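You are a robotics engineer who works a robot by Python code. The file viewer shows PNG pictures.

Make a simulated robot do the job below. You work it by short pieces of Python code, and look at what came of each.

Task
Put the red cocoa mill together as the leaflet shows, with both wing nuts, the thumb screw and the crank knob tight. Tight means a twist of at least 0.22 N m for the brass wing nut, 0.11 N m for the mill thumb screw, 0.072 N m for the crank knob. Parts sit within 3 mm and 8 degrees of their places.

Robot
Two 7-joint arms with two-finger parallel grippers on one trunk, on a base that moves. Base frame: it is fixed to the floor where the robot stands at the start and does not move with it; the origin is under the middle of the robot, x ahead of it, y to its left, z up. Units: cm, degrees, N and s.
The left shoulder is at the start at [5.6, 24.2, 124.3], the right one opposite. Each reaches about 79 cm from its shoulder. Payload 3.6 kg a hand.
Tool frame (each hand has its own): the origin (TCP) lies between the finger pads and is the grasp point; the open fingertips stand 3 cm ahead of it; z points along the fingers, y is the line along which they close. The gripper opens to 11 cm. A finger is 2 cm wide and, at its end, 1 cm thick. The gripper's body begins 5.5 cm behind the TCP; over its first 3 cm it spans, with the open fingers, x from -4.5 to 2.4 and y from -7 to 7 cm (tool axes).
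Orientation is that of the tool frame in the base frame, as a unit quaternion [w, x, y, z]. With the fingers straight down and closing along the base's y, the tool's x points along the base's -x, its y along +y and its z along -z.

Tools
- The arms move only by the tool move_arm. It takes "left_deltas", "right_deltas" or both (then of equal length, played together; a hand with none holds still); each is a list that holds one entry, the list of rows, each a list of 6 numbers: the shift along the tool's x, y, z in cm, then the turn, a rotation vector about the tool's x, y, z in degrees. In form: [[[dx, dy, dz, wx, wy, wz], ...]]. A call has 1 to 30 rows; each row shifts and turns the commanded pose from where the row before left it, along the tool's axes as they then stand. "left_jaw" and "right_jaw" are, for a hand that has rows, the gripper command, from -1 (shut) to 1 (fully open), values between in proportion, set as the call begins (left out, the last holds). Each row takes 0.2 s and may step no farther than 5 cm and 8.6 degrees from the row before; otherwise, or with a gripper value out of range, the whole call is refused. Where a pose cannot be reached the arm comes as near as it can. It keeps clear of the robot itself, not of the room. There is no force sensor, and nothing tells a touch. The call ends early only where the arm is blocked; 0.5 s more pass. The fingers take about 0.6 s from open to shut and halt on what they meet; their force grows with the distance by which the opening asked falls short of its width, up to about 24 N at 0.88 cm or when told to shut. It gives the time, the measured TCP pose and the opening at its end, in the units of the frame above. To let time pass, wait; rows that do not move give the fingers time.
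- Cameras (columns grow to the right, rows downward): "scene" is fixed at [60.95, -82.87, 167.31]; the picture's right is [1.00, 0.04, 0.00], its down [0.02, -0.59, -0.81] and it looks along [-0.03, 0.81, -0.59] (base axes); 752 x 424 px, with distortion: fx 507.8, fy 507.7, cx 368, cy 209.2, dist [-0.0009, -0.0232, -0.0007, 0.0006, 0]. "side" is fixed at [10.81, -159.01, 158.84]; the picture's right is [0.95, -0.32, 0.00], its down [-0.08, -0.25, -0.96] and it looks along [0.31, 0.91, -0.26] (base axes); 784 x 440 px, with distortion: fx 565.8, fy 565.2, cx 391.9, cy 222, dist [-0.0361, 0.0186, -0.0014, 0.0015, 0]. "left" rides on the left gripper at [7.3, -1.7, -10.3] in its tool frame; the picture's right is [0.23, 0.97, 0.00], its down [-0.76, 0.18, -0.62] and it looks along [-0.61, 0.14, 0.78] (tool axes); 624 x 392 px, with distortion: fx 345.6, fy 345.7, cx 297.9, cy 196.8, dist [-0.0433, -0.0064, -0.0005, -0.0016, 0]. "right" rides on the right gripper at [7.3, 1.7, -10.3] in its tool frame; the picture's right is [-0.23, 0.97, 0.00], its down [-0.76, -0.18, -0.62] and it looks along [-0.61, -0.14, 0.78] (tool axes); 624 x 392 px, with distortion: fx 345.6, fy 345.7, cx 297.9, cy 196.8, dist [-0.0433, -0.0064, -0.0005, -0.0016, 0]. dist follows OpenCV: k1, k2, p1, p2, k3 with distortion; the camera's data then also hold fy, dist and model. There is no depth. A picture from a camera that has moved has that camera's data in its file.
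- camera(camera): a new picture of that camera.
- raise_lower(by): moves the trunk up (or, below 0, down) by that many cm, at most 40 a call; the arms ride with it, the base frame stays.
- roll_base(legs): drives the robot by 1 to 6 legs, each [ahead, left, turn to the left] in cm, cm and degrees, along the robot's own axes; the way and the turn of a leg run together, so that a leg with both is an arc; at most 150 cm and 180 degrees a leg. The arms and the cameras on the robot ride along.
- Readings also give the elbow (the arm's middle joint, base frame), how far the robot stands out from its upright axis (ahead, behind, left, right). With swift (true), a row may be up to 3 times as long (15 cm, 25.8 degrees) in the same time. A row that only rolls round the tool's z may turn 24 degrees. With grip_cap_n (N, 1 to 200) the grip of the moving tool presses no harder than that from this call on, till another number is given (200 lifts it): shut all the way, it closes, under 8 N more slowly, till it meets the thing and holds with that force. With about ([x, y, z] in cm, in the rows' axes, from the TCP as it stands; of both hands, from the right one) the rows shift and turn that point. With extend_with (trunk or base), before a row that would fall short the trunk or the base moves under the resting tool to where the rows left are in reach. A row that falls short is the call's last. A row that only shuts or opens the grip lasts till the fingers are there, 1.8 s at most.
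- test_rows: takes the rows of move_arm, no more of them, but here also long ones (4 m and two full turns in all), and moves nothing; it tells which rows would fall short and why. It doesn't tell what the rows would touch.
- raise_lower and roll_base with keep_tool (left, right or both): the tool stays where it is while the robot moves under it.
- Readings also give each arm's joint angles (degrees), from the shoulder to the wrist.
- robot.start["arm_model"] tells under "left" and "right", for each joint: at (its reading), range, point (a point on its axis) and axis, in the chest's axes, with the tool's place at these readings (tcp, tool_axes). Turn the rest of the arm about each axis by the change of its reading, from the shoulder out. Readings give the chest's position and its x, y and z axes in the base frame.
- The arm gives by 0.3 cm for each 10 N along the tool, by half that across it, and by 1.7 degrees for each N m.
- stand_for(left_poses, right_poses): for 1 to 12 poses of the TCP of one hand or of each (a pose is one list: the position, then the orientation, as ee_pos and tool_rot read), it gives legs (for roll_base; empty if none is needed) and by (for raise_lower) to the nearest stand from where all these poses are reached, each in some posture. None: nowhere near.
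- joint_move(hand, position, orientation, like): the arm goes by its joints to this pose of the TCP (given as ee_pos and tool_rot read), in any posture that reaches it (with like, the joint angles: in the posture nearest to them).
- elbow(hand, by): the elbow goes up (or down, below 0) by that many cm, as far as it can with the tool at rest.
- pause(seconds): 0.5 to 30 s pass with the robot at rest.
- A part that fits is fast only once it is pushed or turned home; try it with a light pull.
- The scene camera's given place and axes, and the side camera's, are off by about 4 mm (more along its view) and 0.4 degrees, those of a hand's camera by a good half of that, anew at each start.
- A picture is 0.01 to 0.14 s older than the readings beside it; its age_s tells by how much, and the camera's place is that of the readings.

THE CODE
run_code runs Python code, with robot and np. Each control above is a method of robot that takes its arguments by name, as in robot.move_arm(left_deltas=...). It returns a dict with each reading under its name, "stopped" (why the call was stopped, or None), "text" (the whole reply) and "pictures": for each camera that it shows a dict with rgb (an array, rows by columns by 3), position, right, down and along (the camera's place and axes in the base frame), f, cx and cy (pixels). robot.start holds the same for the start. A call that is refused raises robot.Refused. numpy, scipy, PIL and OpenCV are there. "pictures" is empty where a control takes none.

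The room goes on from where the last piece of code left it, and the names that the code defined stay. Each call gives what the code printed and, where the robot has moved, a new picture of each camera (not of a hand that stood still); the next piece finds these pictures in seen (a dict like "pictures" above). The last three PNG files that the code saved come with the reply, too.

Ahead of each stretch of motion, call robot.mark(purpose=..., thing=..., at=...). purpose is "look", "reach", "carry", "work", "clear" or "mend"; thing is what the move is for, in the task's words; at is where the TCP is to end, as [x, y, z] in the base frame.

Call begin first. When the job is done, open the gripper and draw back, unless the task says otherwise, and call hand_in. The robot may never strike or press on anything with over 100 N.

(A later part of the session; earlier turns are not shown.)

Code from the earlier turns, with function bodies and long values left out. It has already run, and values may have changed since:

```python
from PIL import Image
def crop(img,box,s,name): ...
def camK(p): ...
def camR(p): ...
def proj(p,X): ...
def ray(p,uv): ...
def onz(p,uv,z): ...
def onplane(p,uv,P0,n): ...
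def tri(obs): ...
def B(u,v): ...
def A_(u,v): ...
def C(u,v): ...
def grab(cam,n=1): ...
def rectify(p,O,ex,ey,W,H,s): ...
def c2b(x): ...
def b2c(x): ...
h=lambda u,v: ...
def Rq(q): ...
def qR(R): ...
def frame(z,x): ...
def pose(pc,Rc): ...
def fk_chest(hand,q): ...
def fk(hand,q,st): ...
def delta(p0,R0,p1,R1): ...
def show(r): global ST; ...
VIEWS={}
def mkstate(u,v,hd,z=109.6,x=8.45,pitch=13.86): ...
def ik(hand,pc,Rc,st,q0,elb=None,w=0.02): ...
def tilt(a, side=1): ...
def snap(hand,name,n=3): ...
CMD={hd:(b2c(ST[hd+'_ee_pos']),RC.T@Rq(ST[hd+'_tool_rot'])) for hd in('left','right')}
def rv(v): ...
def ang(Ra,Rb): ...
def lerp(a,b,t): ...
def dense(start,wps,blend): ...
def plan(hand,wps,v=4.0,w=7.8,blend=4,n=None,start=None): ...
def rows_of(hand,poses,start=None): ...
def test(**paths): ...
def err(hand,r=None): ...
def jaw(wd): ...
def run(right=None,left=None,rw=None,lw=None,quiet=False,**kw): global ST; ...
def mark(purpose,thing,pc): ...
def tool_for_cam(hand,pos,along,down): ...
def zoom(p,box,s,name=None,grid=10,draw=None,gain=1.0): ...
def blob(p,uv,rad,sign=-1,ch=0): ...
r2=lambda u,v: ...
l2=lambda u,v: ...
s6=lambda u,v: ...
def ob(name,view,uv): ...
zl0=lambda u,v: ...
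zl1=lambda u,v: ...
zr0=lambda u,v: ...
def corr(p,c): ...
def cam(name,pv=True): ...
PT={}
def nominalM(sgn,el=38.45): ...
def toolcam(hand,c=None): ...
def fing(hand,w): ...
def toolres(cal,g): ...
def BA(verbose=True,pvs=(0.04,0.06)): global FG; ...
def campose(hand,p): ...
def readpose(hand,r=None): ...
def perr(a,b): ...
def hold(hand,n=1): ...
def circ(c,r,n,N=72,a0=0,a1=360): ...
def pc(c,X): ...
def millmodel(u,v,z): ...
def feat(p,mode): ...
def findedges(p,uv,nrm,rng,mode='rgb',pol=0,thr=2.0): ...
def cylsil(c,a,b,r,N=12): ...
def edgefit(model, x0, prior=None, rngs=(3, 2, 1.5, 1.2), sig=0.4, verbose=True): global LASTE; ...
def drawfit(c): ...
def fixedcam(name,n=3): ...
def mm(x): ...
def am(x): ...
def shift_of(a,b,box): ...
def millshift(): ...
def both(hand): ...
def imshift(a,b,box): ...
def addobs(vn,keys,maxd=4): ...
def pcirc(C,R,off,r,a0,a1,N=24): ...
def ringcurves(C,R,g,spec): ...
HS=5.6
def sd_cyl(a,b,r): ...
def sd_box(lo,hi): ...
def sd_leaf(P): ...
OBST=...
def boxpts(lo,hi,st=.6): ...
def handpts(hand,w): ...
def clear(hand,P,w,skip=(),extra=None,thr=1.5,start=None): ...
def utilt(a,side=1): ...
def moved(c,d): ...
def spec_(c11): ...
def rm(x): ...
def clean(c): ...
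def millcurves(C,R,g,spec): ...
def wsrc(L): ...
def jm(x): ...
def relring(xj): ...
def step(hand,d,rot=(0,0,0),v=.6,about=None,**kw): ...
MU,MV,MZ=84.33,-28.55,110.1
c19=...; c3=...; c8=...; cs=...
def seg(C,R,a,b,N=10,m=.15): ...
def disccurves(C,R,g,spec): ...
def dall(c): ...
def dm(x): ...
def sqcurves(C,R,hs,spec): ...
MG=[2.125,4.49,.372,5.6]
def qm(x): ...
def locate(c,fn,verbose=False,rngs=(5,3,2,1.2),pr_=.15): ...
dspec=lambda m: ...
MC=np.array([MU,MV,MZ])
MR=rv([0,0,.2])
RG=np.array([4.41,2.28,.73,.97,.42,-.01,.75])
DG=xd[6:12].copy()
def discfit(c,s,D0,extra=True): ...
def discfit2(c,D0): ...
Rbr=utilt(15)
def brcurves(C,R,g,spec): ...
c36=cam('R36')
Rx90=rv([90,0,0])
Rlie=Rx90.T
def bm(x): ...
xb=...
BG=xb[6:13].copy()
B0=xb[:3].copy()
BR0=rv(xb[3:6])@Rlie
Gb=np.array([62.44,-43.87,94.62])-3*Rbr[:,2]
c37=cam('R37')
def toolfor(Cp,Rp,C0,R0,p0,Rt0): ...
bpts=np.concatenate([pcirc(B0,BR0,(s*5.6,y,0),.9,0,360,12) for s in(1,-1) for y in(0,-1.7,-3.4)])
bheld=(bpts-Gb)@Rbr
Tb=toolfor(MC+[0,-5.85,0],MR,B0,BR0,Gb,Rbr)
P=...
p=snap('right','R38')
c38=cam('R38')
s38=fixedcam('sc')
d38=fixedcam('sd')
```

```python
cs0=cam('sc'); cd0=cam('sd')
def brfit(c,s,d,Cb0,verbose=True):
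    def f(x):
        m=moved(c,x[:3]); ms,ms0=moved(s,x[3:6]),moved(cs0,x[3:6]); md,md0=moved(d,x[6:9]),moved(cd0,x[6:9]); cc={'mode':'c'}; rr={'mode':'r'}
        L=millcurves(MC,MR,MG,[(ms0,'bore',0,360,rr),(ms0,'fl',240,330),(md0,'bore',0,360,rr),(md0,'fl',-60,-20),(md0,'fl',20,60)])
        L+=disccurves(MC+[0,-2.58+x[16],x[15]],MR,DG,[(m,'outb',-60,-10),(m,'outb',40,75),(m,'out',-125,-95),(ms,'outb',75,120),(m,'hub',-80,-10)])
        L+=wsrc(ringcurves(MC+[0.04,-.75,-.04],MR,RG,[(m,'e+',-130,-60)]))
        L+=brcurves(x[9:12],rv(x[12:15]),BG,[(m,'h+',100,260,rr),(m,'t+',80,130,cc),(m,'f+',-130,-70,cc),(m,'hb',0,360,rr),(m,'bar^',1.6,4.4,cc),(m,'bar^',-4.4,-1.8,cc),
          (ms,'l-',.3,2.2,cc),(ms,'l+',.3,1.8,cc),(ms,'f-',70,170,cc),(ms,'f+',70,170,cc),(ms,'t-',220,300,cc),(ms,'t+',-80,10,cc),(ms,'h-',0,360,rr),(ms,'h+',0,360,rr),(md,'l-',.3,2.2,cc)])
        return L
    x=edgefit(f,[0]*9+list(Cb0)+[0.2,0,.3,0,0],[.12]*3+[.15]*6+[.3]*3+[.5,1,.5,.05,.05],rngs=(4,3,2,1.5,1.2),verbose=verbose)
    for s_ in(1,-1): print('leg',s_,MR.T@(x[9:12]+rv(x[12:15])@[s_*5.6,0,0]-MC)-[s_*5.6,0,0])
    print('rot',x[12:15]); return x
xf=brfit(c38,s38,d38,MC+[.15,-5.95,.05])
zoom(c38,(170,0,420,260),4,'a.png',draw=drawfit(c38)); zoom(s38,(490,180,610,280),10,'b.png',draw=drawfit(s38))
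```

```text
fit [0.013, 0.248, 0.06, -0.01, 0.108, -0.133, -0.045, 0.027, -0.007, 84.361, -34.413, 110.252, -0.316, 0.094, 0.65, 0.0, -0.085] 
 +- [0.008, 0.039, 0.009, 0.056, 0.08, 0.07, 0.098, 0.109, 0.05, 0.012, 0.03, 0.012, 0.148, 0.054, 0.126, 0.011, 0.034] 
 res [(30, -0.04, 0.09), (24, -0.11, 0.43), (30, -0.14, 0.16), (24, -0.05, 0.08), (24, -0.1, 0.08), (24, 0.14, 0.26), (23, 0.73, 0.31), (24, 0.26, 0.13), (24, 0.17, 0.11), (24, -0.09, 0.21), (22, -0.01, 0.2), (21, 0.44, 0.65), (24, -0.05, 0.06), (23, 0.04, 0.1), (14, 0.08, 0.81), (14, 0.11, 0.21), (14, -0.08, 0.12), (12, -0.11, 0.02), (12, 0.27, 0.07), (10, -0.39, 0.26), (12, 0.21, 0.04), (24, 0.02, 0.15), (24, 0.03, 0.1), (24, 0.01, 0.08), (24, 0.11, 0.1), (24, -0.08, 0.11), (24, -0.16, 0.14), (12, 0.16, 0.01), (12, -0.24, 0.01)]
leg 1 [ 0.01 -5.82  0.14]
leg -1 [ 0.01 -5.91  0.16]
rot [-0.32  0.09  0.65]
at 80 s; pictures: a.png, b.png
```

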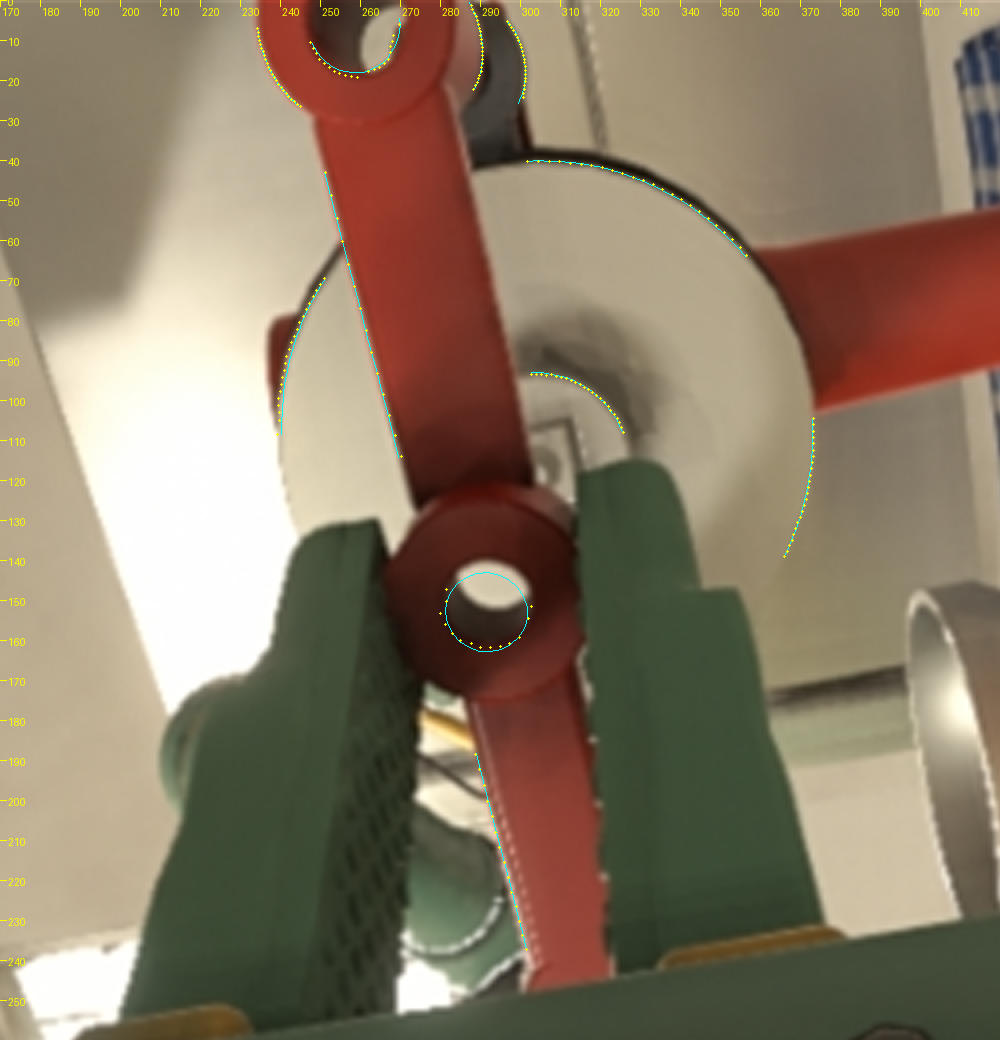

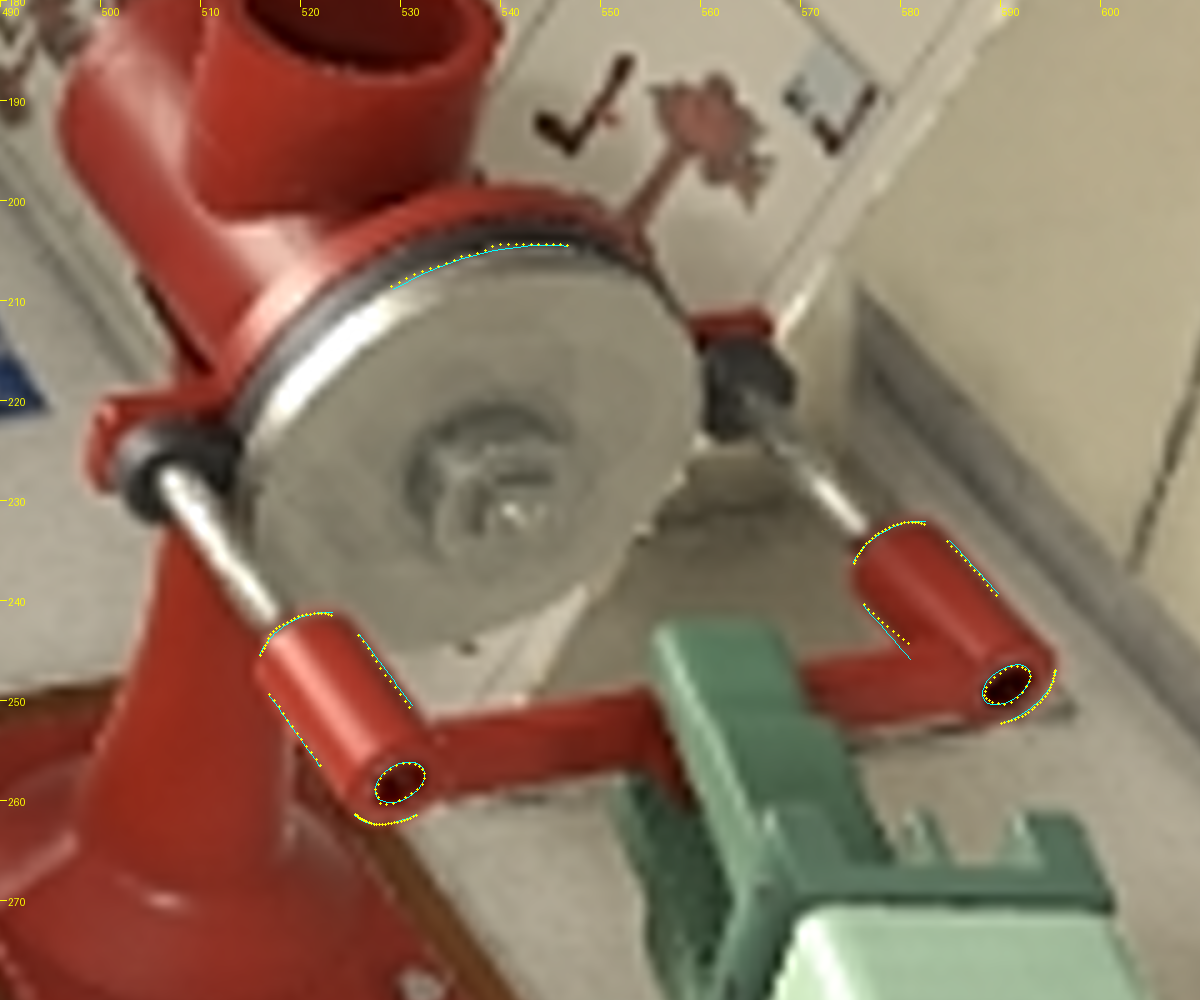

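```python
def brfit(c,s,d,Cb0,verbose=True,c0=(0,0,0)):
    def f(x):
        m=moved(c,x[:3]); ms,ms0=moved(s,x[3:6]),moved(cs0,x[3:6]); md,md0=moved(d,x[6:9]),moved(cd0,x[6:9]); cc={'mode':'c'}; rr={'mode':'r'}
        L=millcurves(MC,MR,MG,[(ms0,'bore',0,360,rr),(ms0,'fl',240,330),(md0,'bore',0,360,rr),(md0,'fl',-60,-20),(md0,'fl',20,60)])
        L+=disccurves(MC+[x[17],-2.58+x[16],x[15]],MR,DG,[(m,'outb',-60,-10),(m,'out',-125,-95),(ms,'outb',75,120),(m,'hub',-80,-10),(m,'out',60,100)])
        L+=wsrc(ringcurves(MC+[0.04,-.75,-.04],MR,RG,[(m,'e+',-130,-60)]))
        L+=brcurves(x[9:12],rv(x[12:15]),BG,[(m,'h+',100,260,cc),(m,'t+',80,130,cc),(m,'f+',-130,-70,cc),(m,'hb',0,360,cc),(m,'b',160,200,rr),(m,'bar^',1.6,4.4,cc),(m,'bar^',-4.4,-1.8,cc),
          (ms,'l-',.3,2.2,cc),(ms,'l+',.3,1.5,cc),(ms,'f-',70,170,cc),(ms,'f+',70,170,cc),(ms,'t-',220,300,cc),(ms,'t+',-80,10,cc),(ms,'h-',0,360,rr),(ms,'h+',0,360,rr),(md,'l-',.3,2.2,cc)])
        return L
    x=edgefit(f,list(c0)+[0]*6+list(Cb0)+[0,0,.3,0,0,0],[.12]*3+[.15]*6+[.3]*3+[.5,1,.5,.05,.05,.04],rngs=(4,3,2,1.5,1.2),verbose=verbose)
    for s_ in(1,-1): print('leg',s_,MR.T@(x[9:12]+rv(x[12:15])@[s_*5.6,0,0]-MC)-[s_*5.6,0,0])
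    print('rot',x[12:15]); return x
xf=brfit(c38,s38,d38,MC+[.1,-5.9,.12])
zoom(c38,(200,0,390,200),5,'a.png',draw=drawfit(c38))
```

```text
fit [0.029, 0.066, 0.054, 0.035, 0.126, -0.135, -0.036, 0.031, 0.009, 84.397, -34.411, 110.26, -0.598, 0.116, 0.704, -0.036, -0.052, -0.021] 
 +- [0.02, 0.034, 0.009, 0.057, 0.079, 0.07, 0.099, 0.109, 0.05, 0.022, 0.03, 0.012, 0.143, 0.056, 0.127, 0.011, 0.033, 0.021] 
 res [(30, -0.03, 0.16), (24, -0.09, 0.41), (30, -0.11, 0.17), (24, -0.08, 0.08), (24, -0.06, 0.07), (24, 0.41, 0.13), (24, 0.18, 0.11), (24, 0.25, 0.12), (24, -0.44, 0.07), (21, 0.05, 0.29), (22, -0.03, 0.18), (24, 0.21, 0.43), (24, 0.23, 0.06), (23, 0.06, 0.1), (15, -0.1, 0.52), (24, -0.23, 0.38), (14, -0.03, 0.2), (14, -0.12, 0.1), (12, -0.07, 0.03), (12, 0.3, 0.08), (12, -0.38, 0.25), (12, 0.21, 0.03), (24, 0.04, 0.15), (24, 0.02, 0.1), (24, 0.04, 0.06), (24, 0.13, 0.11), (24, -0.07, 0.13), (24, -0.19, 0.15), (12, 0.21, 0.02), (12, -0.2, 0.02)]
leg 1 [ 0.05 -5.81  0.15]
leg -1 [ 0.05 -5.91  0.17]
rot [-0.6   0.12  0.7 ]
at 80 s; pictures: a.png
```

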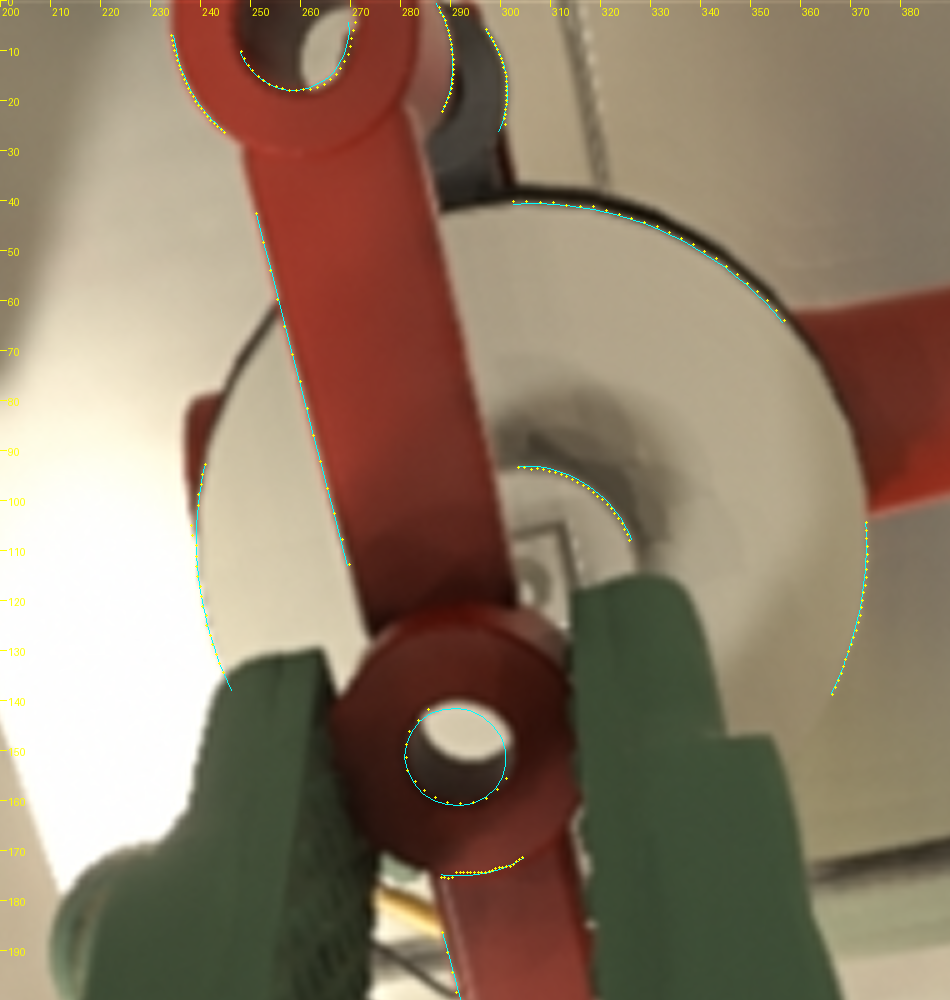

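```python
r=step('right',[-.04,.45,-.14],(.3,-.1,-.4),about=xf[9:12]); print(both('right'))
p=snap('right','R39'); c39=cam('R39'); s39=fixedcam('sc'); d39=fixedcam('sd')
xf=brfit(c39,s39,d39,MC+[.02,-5.42,.02])
zoom(s39,(500,215,600,270),12,'a.png',draw=drawfit(s39))
```

```text
right t 81.2 tcp [ 83.44 -39.69 109.9 ] err [-0.01 -0.11 -0.05] [ 0.19 -0.14  0.19] w 2.03 q [85.0, 41.2, -59.9, 88.5, -48.5, 43.0, 16.4] elb [ 55.74 -74.11 102.54]
[ 0.02 -0.1  -0.02  0.3  -0.16  0.19]
fit [0.007, 0.054, 0.162, 0.023, 0.088, -0.097, -0.039, 0.03, 0.004, 84.258, -33.975, 110.142, -0.258, 0.017, 0.241, -0.03, -0.048, -0.006] 
 +- [0.02, 0.034, 0.008, 0.058, 0.08, 0.071, 0.098, 0.109, 0.051, 0.022, 0.03, 0.012, 0.144, 0.055, 0.131, 0.011, 0.033, 0.022] 
 res [(30, -0.03, 0.2), (23, -0.07, 0.31), (30, -0.11, 0.17), (24, -0.07, 0.08), (24, -0.07, 0.08), (24, 0.43, 0.15), (24, 0.23, 0.25), (24, 0.24, 0.12), (24, -0.58, 0.15), (23, -0.02, 0.3), (22, -0.01, 0.18), (24, 0.25, 0.33), (24, 0.22, 0.05), (23, 0.02, 0.11), (16, -0.04, 0.56), (22, -0.18, 0.34), (14, -0.0, 0.18), (14, -0.1, 0.13), (12, -0.16, 0.13), (12, 0.25, 0.05), (12, -0.33, 0.17), (12, 0.23, 0.02), (24, 0.16, 0.25), (24, -0.09, 0.04), (24, 0.12, 0.28), (24, 0.04, 0.04), (24, -0.23, 0.16), (24, -0.15, 0.15), (12, 0.21, 0.03), (12, -0.22, 0.05)]
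leg 1 [-0.09 -5.42  0.04]
leg -1 [-0.09 -5.43  0.04]
rot [-0.26  0.02  0.24]
at 81 s; pictures: scene, right, side, a.png
```

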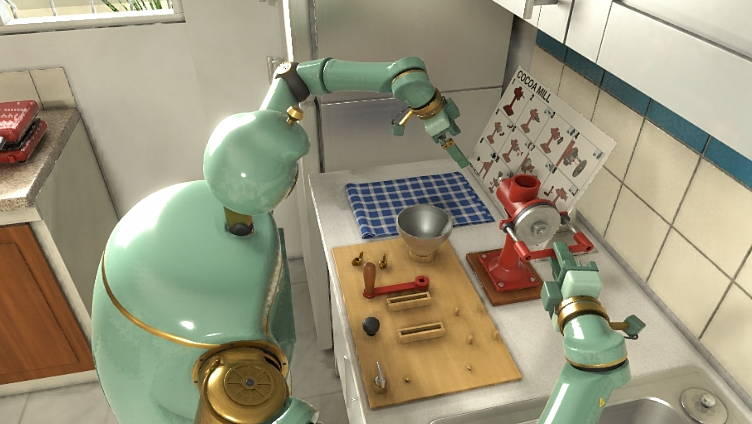

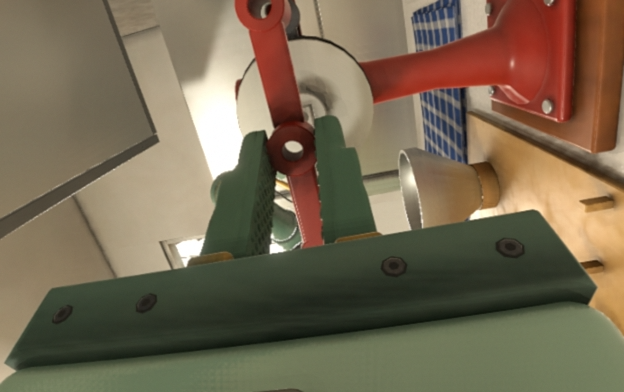

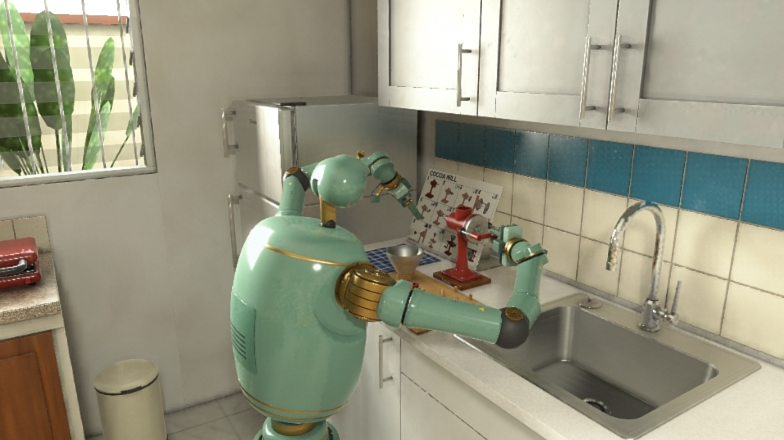

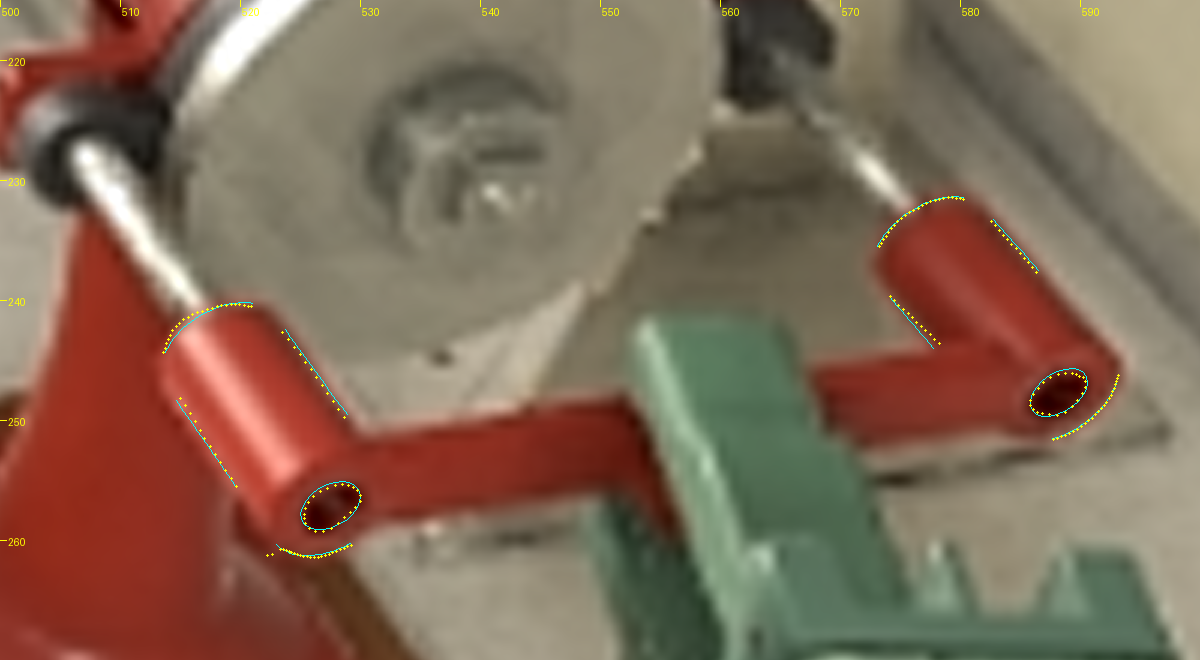

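```python
r=step('right',[.07,1.0,-.03],v=.35); e=both('right'); print(e)
p=snap('right','R40',1); print(imshift(VIEWS['R39'],p,(240,2,280,34)))
if e[1]>-.3:
    r=step('right',[-.01,3.3,0],v=.8); e=both('right'); print(e)
p=snap('right','R41'); c41=cam('R41'); s41=fixedcam('sc'); d41=fixedcam('sd')
zoom(s41,(490,190,600,270),11,'a.png')
```

```text
right t 82.6 tcp [ 83.54 -38.76 109.86] err [ 0.02 -0.17 -0.06] [ 0.34 -0.18  0.19] w 2.03 q [85.3, 40.1, -60.5, 88.5, -48.9, 41.7, 17.2] elb [ 55.81 -73.61 102.69]
[-0.01 -0.14 -0.03  0.4  -0.18  0.21]
(array([-0.79,  0.61], dtype=float32), 0.629)
right t 84.0 tcp [ 83.54 -35.47 109.97] err [ 0.03 -0.19  0.05] [ 0.17 -0.22  0.11] w 2.03 q [86.8, 36.6, -62.9, 88.7, -50.4, 37.0, 21.0] elb [ 57.15 -71.84 102.77]
[ 0.03 -0.13  0.06  0.26 -0.21  0.12]
at 84 s; pictures: scene, right, side, a.png
```

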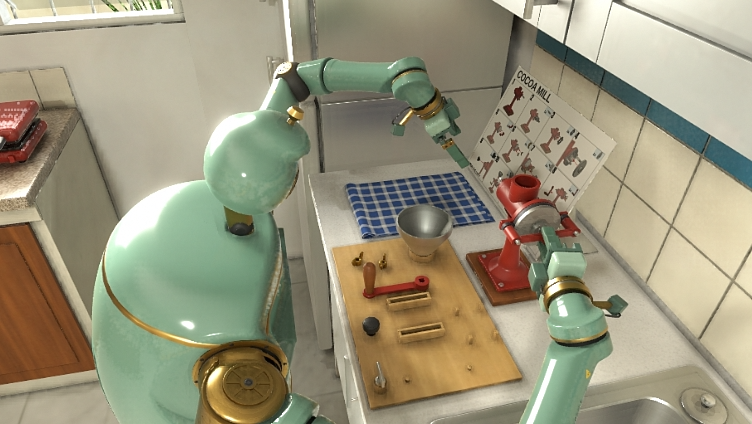

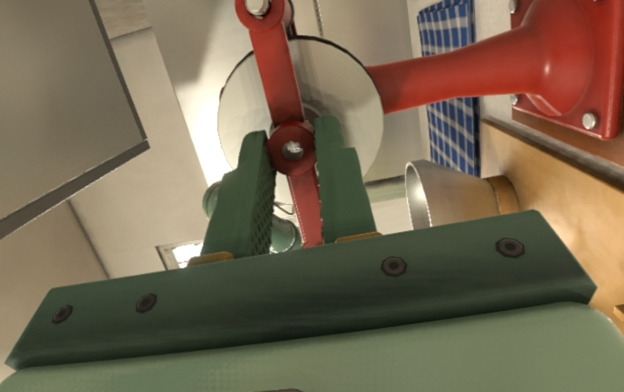

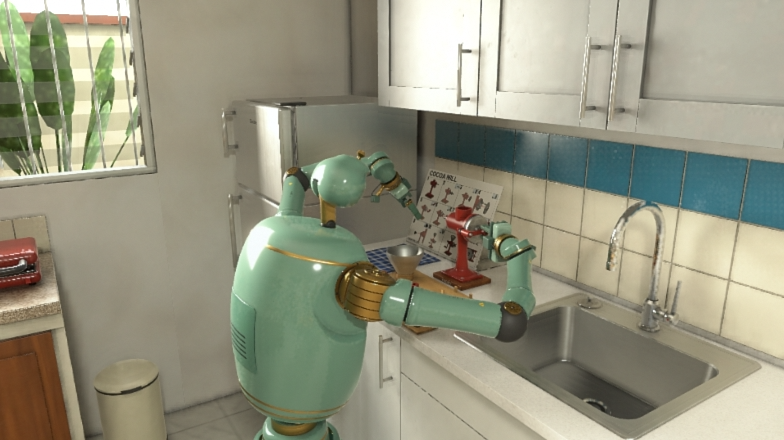

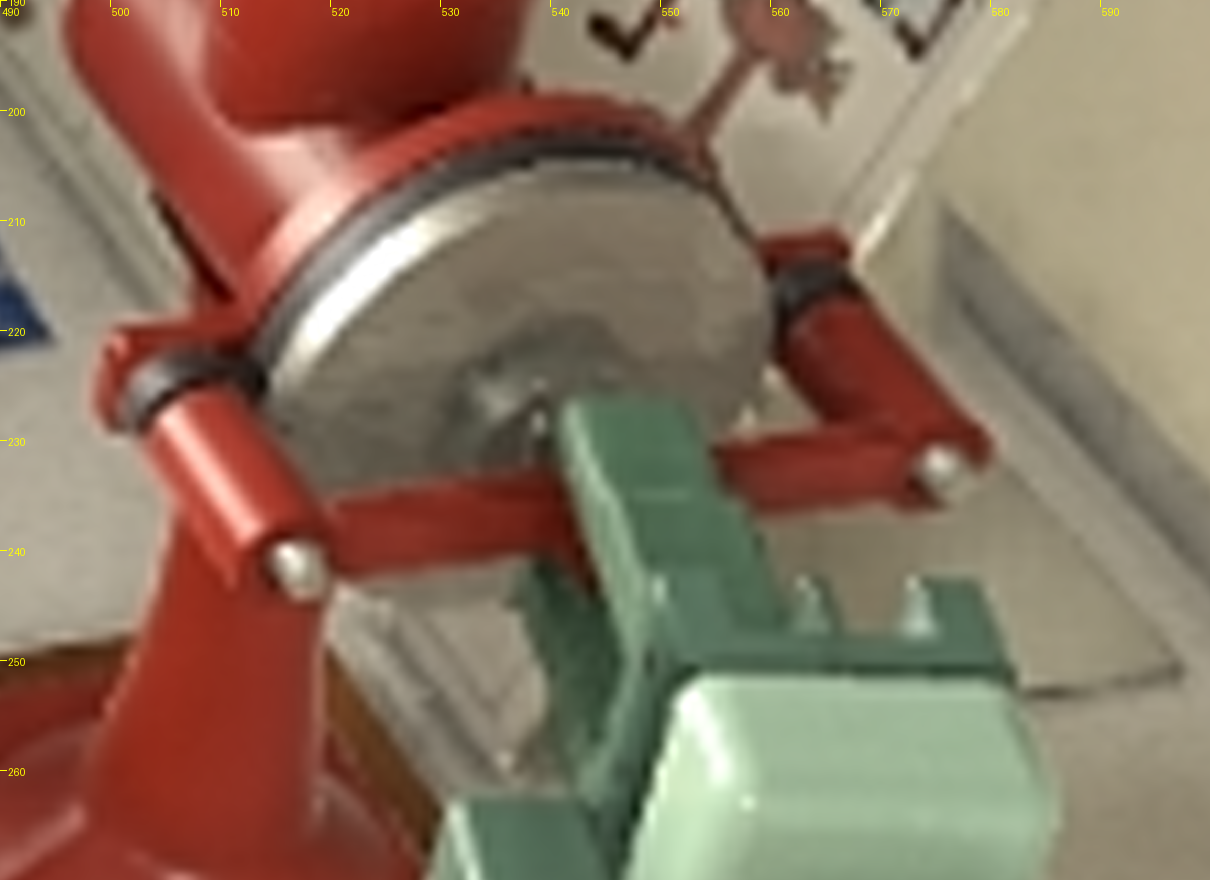

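```python
mark('work','bridge',CMD['right'][0]+[0,.8,0])
r=step('right',[0,.8,0],v=.5); e=both('right'); print(e)
p=snap('right','R42'); c42=cam('R42'); s42=fixedcam('sc'); d42=fixedcam('sd')
def brfit2(s,Cb0):
    def f(x):
        ms=moved(s,[.02,.09,-.1]); cc={'mode':'c'}
        return brcurves(MC+[0,x[0],-.03],MR,BG,[(ms,'f-',70,170,cc),(ms,'f+',70,170,cc),(ms,'t+',-80,10,cc),(ms,'barv',-4.4,-2,cc),(ms,'barv',2.5,4.4,cc)])
    return edgefit(f,[Cb0],[.3])
brfit2(s42,-.8)
ims=[]
for vn in('R19','R20','L2','R14','R27','L1'):
    c=cam(vn)
    for k in('n1','n2'):
        uv=pc(c,PT[k])[0]; dep=(c2b(PT[k])-c['position'])@c['along']; rad=2.6*c['f']/dep
        ims.append(zoom(c,(uv[0]-rad,uv[1]-rad,uv[0]+rad,uv[1]+rad),340/(2*rad),grid=10))
im=Image.new('RGB',(1360,1020))
for i,a_ in enumerate(ims): im.paste(a_,(340*(i%4),340*(i//4)))
im.save('a.png'); zoom(s42,(490,190,600,270),11,'b.png',draw=drawfit(s42))
```

```text
right t 84.9 tcp [ 83.47 -35.09 109.87] err [-0.04 -0.61 -0.05] [ 0.19 -0.14  0.03] w 2.03 q [87.2, 36.0, -63.3, 88.5, -50.6, 36.5, 21.6] elb [ 57.28 -71.77 102.69]
[ 0.01 -0.55  0.04  0.24 -0.12  0.07]
fit [-0.689] 
 +- [0.019] 
 res [(24, -0.04, 0.1), (24, -0.19, 0.14), (15, 0.36, 0.19), (14, -0.23, 0.05), (13, -0.34, 0.16)]
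at 85 s; pictures: scene, right, side, a.png, b.png
```

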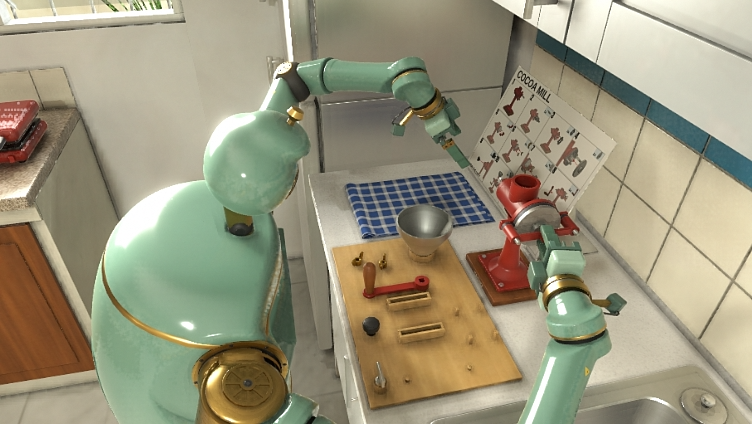

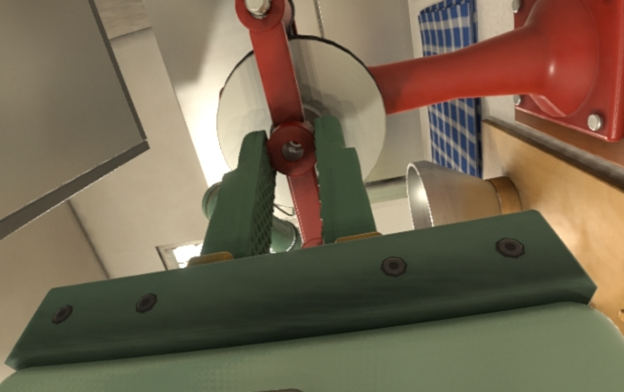

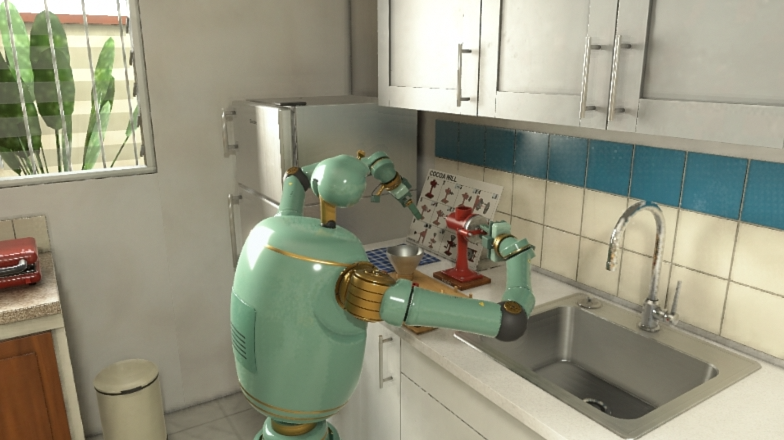

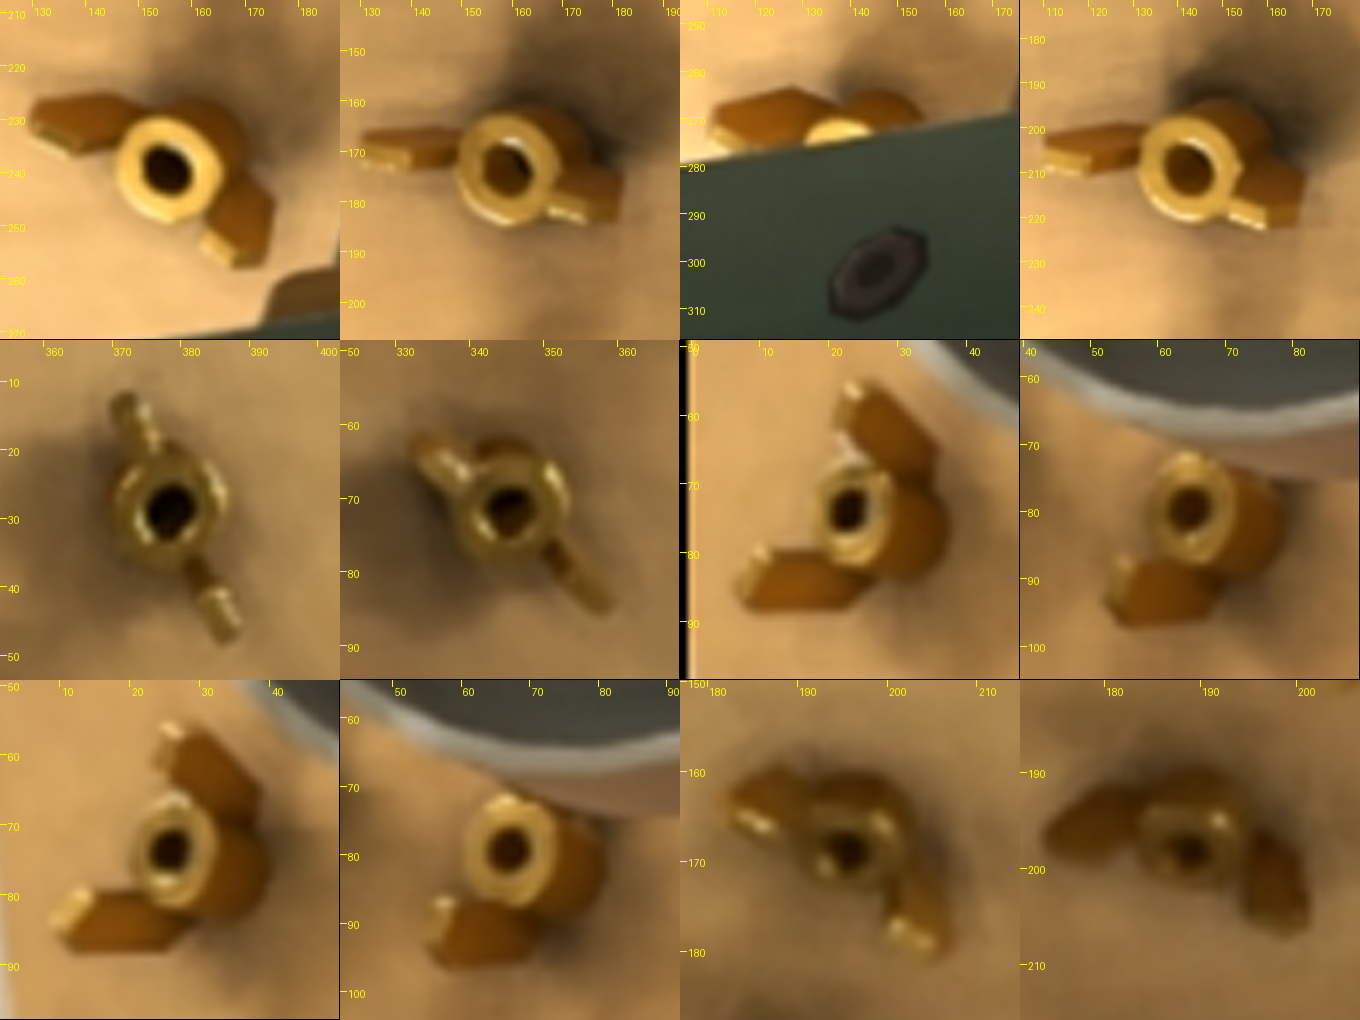

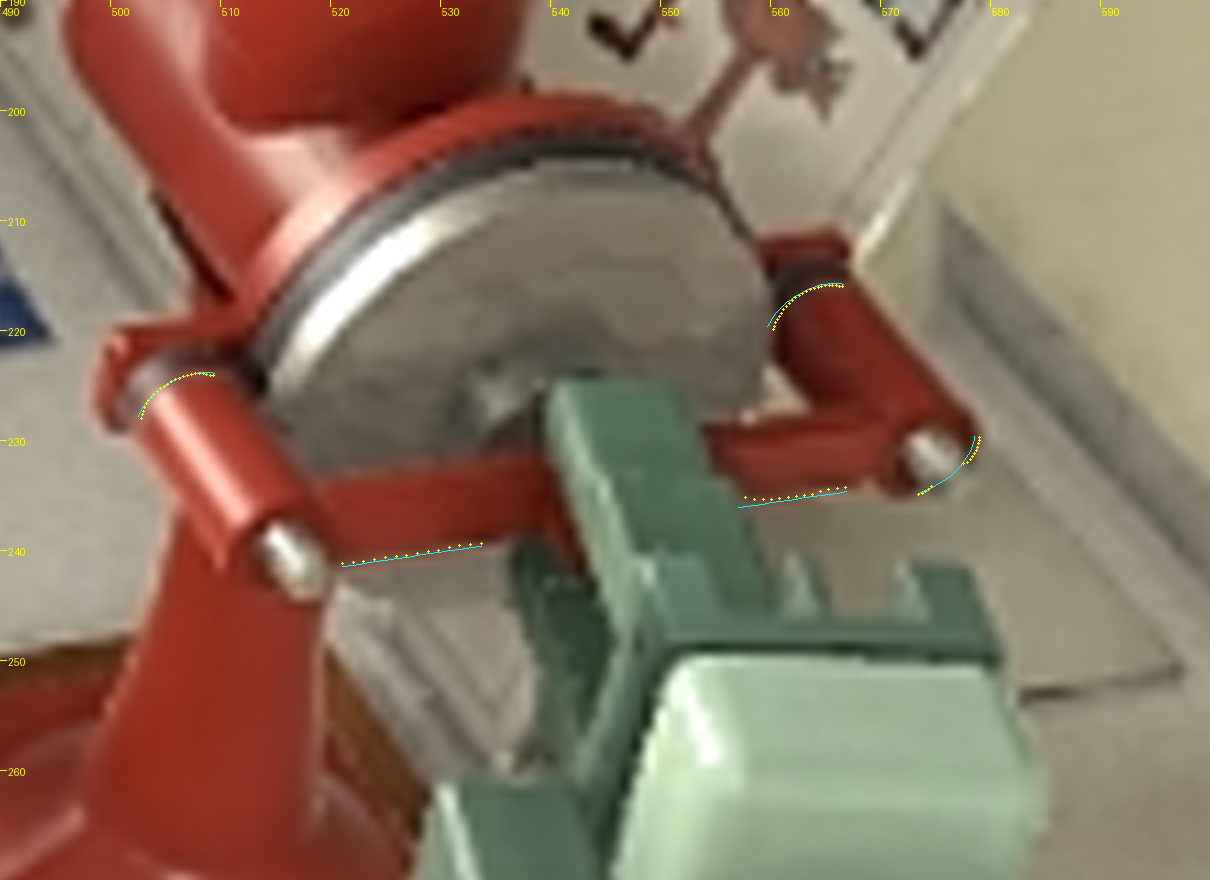

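```python
def mont(i,X,Y,vn,k):
    c=cam(vn); uv=pc(c,PT[k])[0]; dep=(c2b(PT[k])-c['position'])@c['along']; rad=2.6*c['f']/dep
    return uv-rad+np.array([X-340*(i%4),Y-340*(i//4)])*2*rad/340
cL2,c19,c14,c20=cam('L2'),cam('R19'),cam('R14'),cam('R20')
for k,i,a,b in(('n1',4,(122,395),(229,640)),('n2',5,(417,437),(610,612))):
    A_1=b2c(onz(cL2,mont(i,*a,'L2',k),93.5));B_1=b2c(onz(cL2,mont(i,*b,'L2',k),93.5)); d=B_1-A_1; print(k,A_1,B_1,np.linalg.norm(d),np.degrees(np.arctan2(d[1],d[0])))
def nutcurves(C,R,g,spec):
    # origin: base centre; y axis out of the base (toward the stud); wings along x
    rt,rb,H,rh,wt=g[:5]; W=g[5:].reshape(-1,2); L=[]
    for c,k,a0,a1,*o in spec:
        o=dict(o[0]) if o else {}; o['src']=c.get('src',c)
        if k=='top': L.append((c,pcirc(C,R,(0,-H,0),rt,a0,a1),o))
        elif k=='base': L.append((c,pcirc(C,R,(0,0,0),rb,a0,a1),o))
        elif k=='hole': L.append((c,pcirc(C,R,(0,-H,0),rh,a0,a1),o))
        else:
            s,f=a0
            for i in a1: L.append((c,seg(C,R,[s*W[i,0],-W[i,1],f*wt],[s*W[i+1,0],-W[i+1,1],f*wt],8),o))
    return L
NG=np.array([.8,.85,1.15,.37,.17, .8,.2, 1.55,.6, 2.0,1.6, 1.35,2.0, .75,1.1])
def nall(c,C,R): return [(pc(c,X),(0,255,255),'line') for c_,X,o in nutcurves(C,R,NG,[(c,'top',0,360),(c,'base',0,360),(c,'hole',0,360)]+[(c,'w',(s,f),(0,1,2,3)) for s in(1,-1) for f in(1,-1)])]
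def nutmont(items,name,rad0=2.6,sz=340):
    im=Image.new('RGB',(sz*4,sz*((len(items)+3)//4)))
    for i,(c,P_,dr) in enumerate(items):
        uv=pc(c,P_)[0]; rad=rad0*c['f']/((c2b(P_)-c['position'])@c['along'])
        im.paste(zoom(c,(uv[0]-rad,uv[1]-rad,uv[0]+rad,uv[1]+rad),sz/(2*rad),draw=dr),(sz*(i%4),sz*(i//4)))
    im.save(name)
N1=np.r_[PT['n1'][:2],91.85];N2=np.r_[PT['n2'][:2],91.85]
items=[]
for c in(c19,c20,cL2,c14):
    for C,a_ in((N1,39),(N2,59)): items.append((c,C+[0,0,1.1],nall(c,C,rv([0,0,a_])@Rlie)))
nutmont(items,'a.png')
def hm(x):
    C=x[:3]; return [(c,circ(C,x[3],[0,0,1],40,a0,a1),{'src':c}) for c,a0,a1 in((cL2,-80,80),(cs0,30,150),(c14,-80,-10),(c19,-150,-60),(cs0,150,200))]
xh=edgefit(hm,[68.55,-13.4,101.5,5.5],[.5,.5,.5,.3],rngs=(6,4,3,2,1.5)); zoom(cL2,(280,110,410,230),6,'b.png',draw=drawfit(cL2)); zoom(cs0,(385,195,465,270),10,'c.png',draw=drawfit(cs0))
```

```text
n1 [ 52.9  -14.33  93.5 ] [ 55.86 -11.48  93.5 ] 4.10955657300733 43.99230627674185
n2 [ 58.64 -16.77  93.5 ] [ 60.54 -13.09  93.5 ] 4.14282712397035 62.711557314546226
fit [68.907, -13.146, 101.428, 5.792] 
 +- [0.011, 0.031, 0.03, 0.016] 
 res [(32, 0.18, 1.01), (39, 0.02, 0.66), (32, 0.01, 0.13), (26, -0.1, 0.22), (40, 0.05, 0.25)]
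at 85 s; pictures: a.png, b.png, c.png
```

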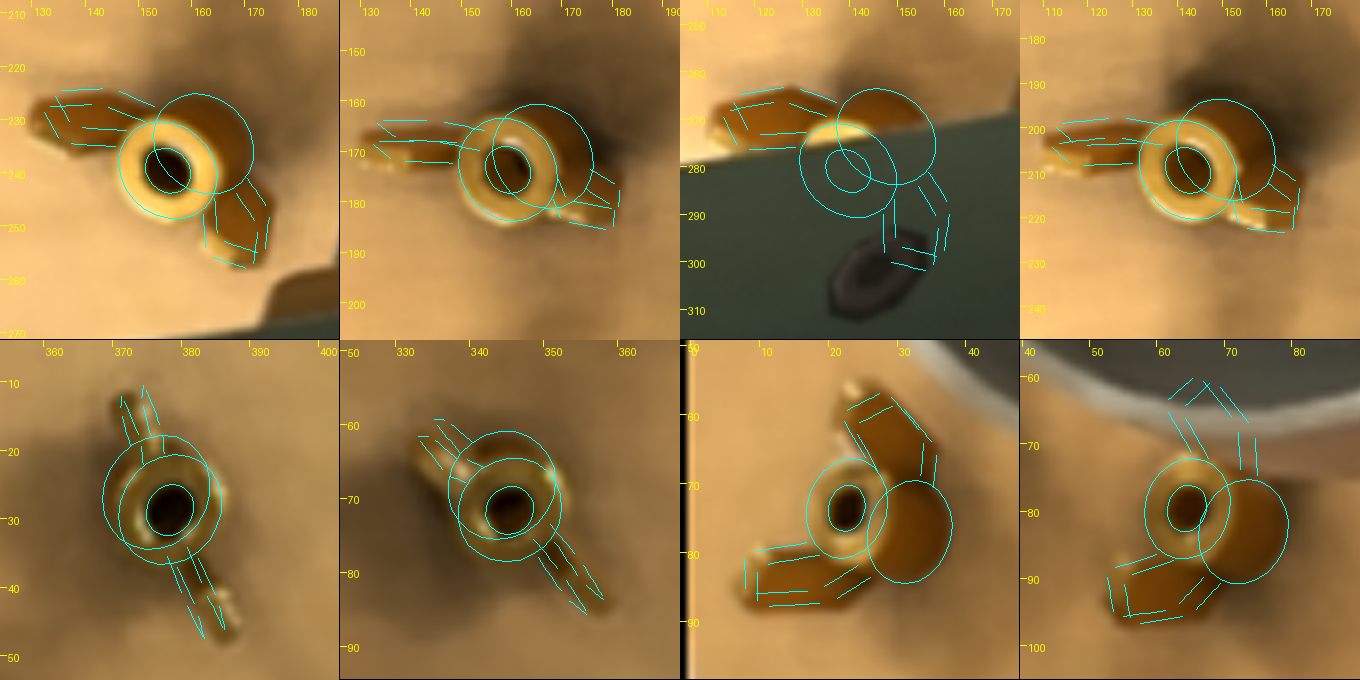

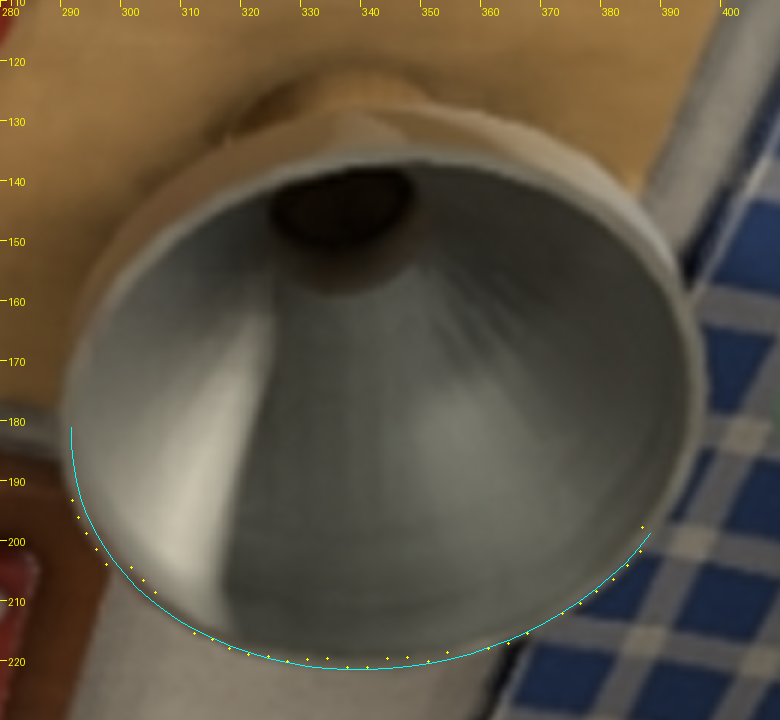

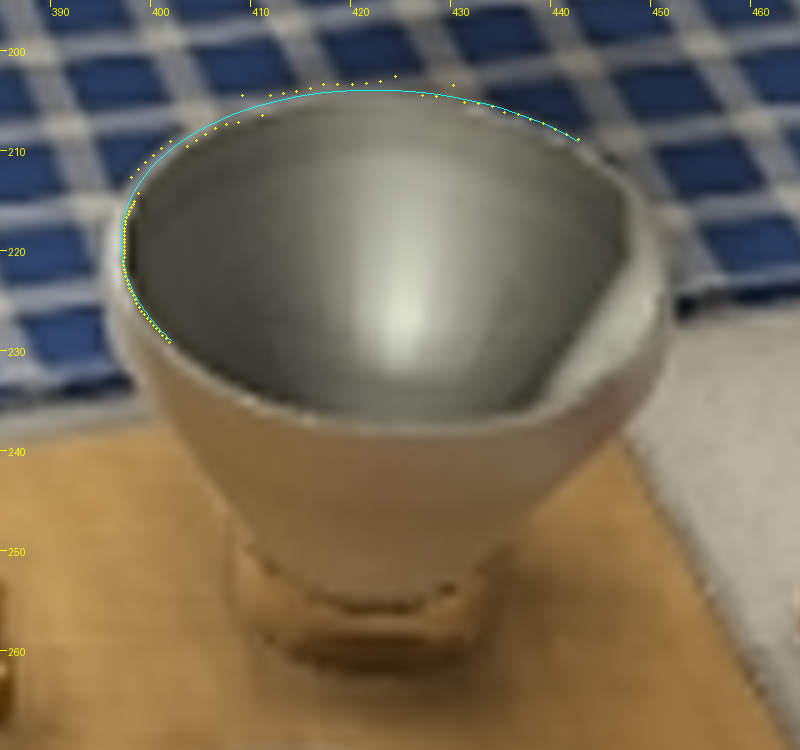

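```python
OBST['board']=sd_box([49.5,-47.5,90],[76.4,-6.6,91.85]); OBST['handle']=sd_cyl([54.7,-22.5,91],[54.7,-22.5,100.6],1.4)
OBST['hopper']=sd_cyl([68.75,-13.15,98],[68.75,-13.15,101.5],5.95)
OBST['leg1']=sd_cyl([MU-5.6,MV,MZ],[MU-5.6,MV-4.12,MZ],.9);OBST['leg2']=sd_cyl([MU+5.6,MV,MZ],[MU+5.6,MV-4.12,MZ],.9);OBST['bar']=sd_box([MU-5.6,MV-4.12,MZ-.62],[MU+5.6,MV-3.5,MZ+.62]);OBST['bboss']=sd_cyl([MU,MV-3.3,MZ],[MU,MV-4.92,MZ],1.04)
Lw=b2c(fk('left',ST['left_joint angles'],ST)[2][5]); Le=b2c(ST['left_elbow']); Lt=b2c(ST['left_ee_pos'])
OBST['leftarm']=sd_cyl(Le,Lw,6); OBST['lefthand']=sd_cyl(Lw,Lt,8); OBST['leftcam']=sd_box([63,-2,111],[70,4,118])
OBST['chest']=sd_cyl([27,-31,95],[27,-31,118],16); OBST['head']=sd_cyl([37,-31,121],[37,-31,137],8)
def down(a): return frame([0,0,-1],[np.cos(np.radians(a)),np.sin(np.radians(a)),0])
def front(roll): return MR@rv([0,roll,0])@frame([0,1,0],[0,0,1])
Rn1=down(12); Gn1=np.r_[N1[:2],92.08+3]
p0_,R0_=CMD['right']
P=[(p0_+[0,-.45,0],R0_)]; P+=plan('right',[(p0_+[0,-5,0.5],R0_),(np.array([68,-33,112]),lerp((p0_,R0_),(p0_,Rn1),.65)[1]),(np.array([55.5,-14.5,106.5]),Rn1),(Gn1+[0,0,3.2],Rn1)],blend=3.5,start=P[0])
clear('right',P,3.2,thr=2); test(right=P)
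clear('right',[(Gn1,Rn1)],3.2,start=P[-1],thr=2.5,skip=('n1',))
Gn2=np.r_[N2[:2],92.08+3]; Rn2=down(22); clear('right',[(Gn2,Rn2)],3.2,start=(Gn2+[0,0,5],Rn2),thr=2.5,skip=('n2',))
for su in(-5.6,5.6):
    for r0 in(-60,-45):
        Q=[(np.array([MU+su,-37.5,MZ]),front(r0))]+[(np.array([MU+su,-36.5,MZ]),front(r0+a_)) for a_ in(80,160,240,310,330)]
        print(su,r0,robot.test_rows(right_deltas=[rows_of('right',Q)])['text'])
```

```text
clear {('finger', 'augsq'): (0.77, 0.0), ('finger', 'discon'): (1.49, 0.0), ('finger', 'hubon'): (0.53, 0.0), ('finger', 'bar'): (0.8, 0.0), ('finger', 'bboss'): (0.39, 0.5), ('finger', 'stud1'): (0.88, 5.0), ('finger', 'leg1'): (0.88, 5.5), ('finger', 'n1'): (1.28, 18.5)}
{'right': 19} every row is in reach
clear {('finger', 'board'): (0.23, 0.5), ('finger', 'n2'): (1.63, 0.5), ('body', 'handle'): (1.05, 0.5), ('finger', 'counter'): (1.03, 0.5)}
clear {('finger', 'n1'): (1.26, 0.5), ('finger', 'hopper'): (2.29, 0.5), ('body', 'hopper'): (0.89, 0.5), ('finger', 'counter'): (1.03, 0.5), ('finger', 'board'): (0.23, 0.5), ('body', 'handle'): (1.41, 0.5)}
-5.6 -60 every row is in reach
-5.6 -45 every row is in reach
5.6 -60 every row is in reach
5.6 -45 every row is in reach
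at 85 s; pictures: scene, side
```

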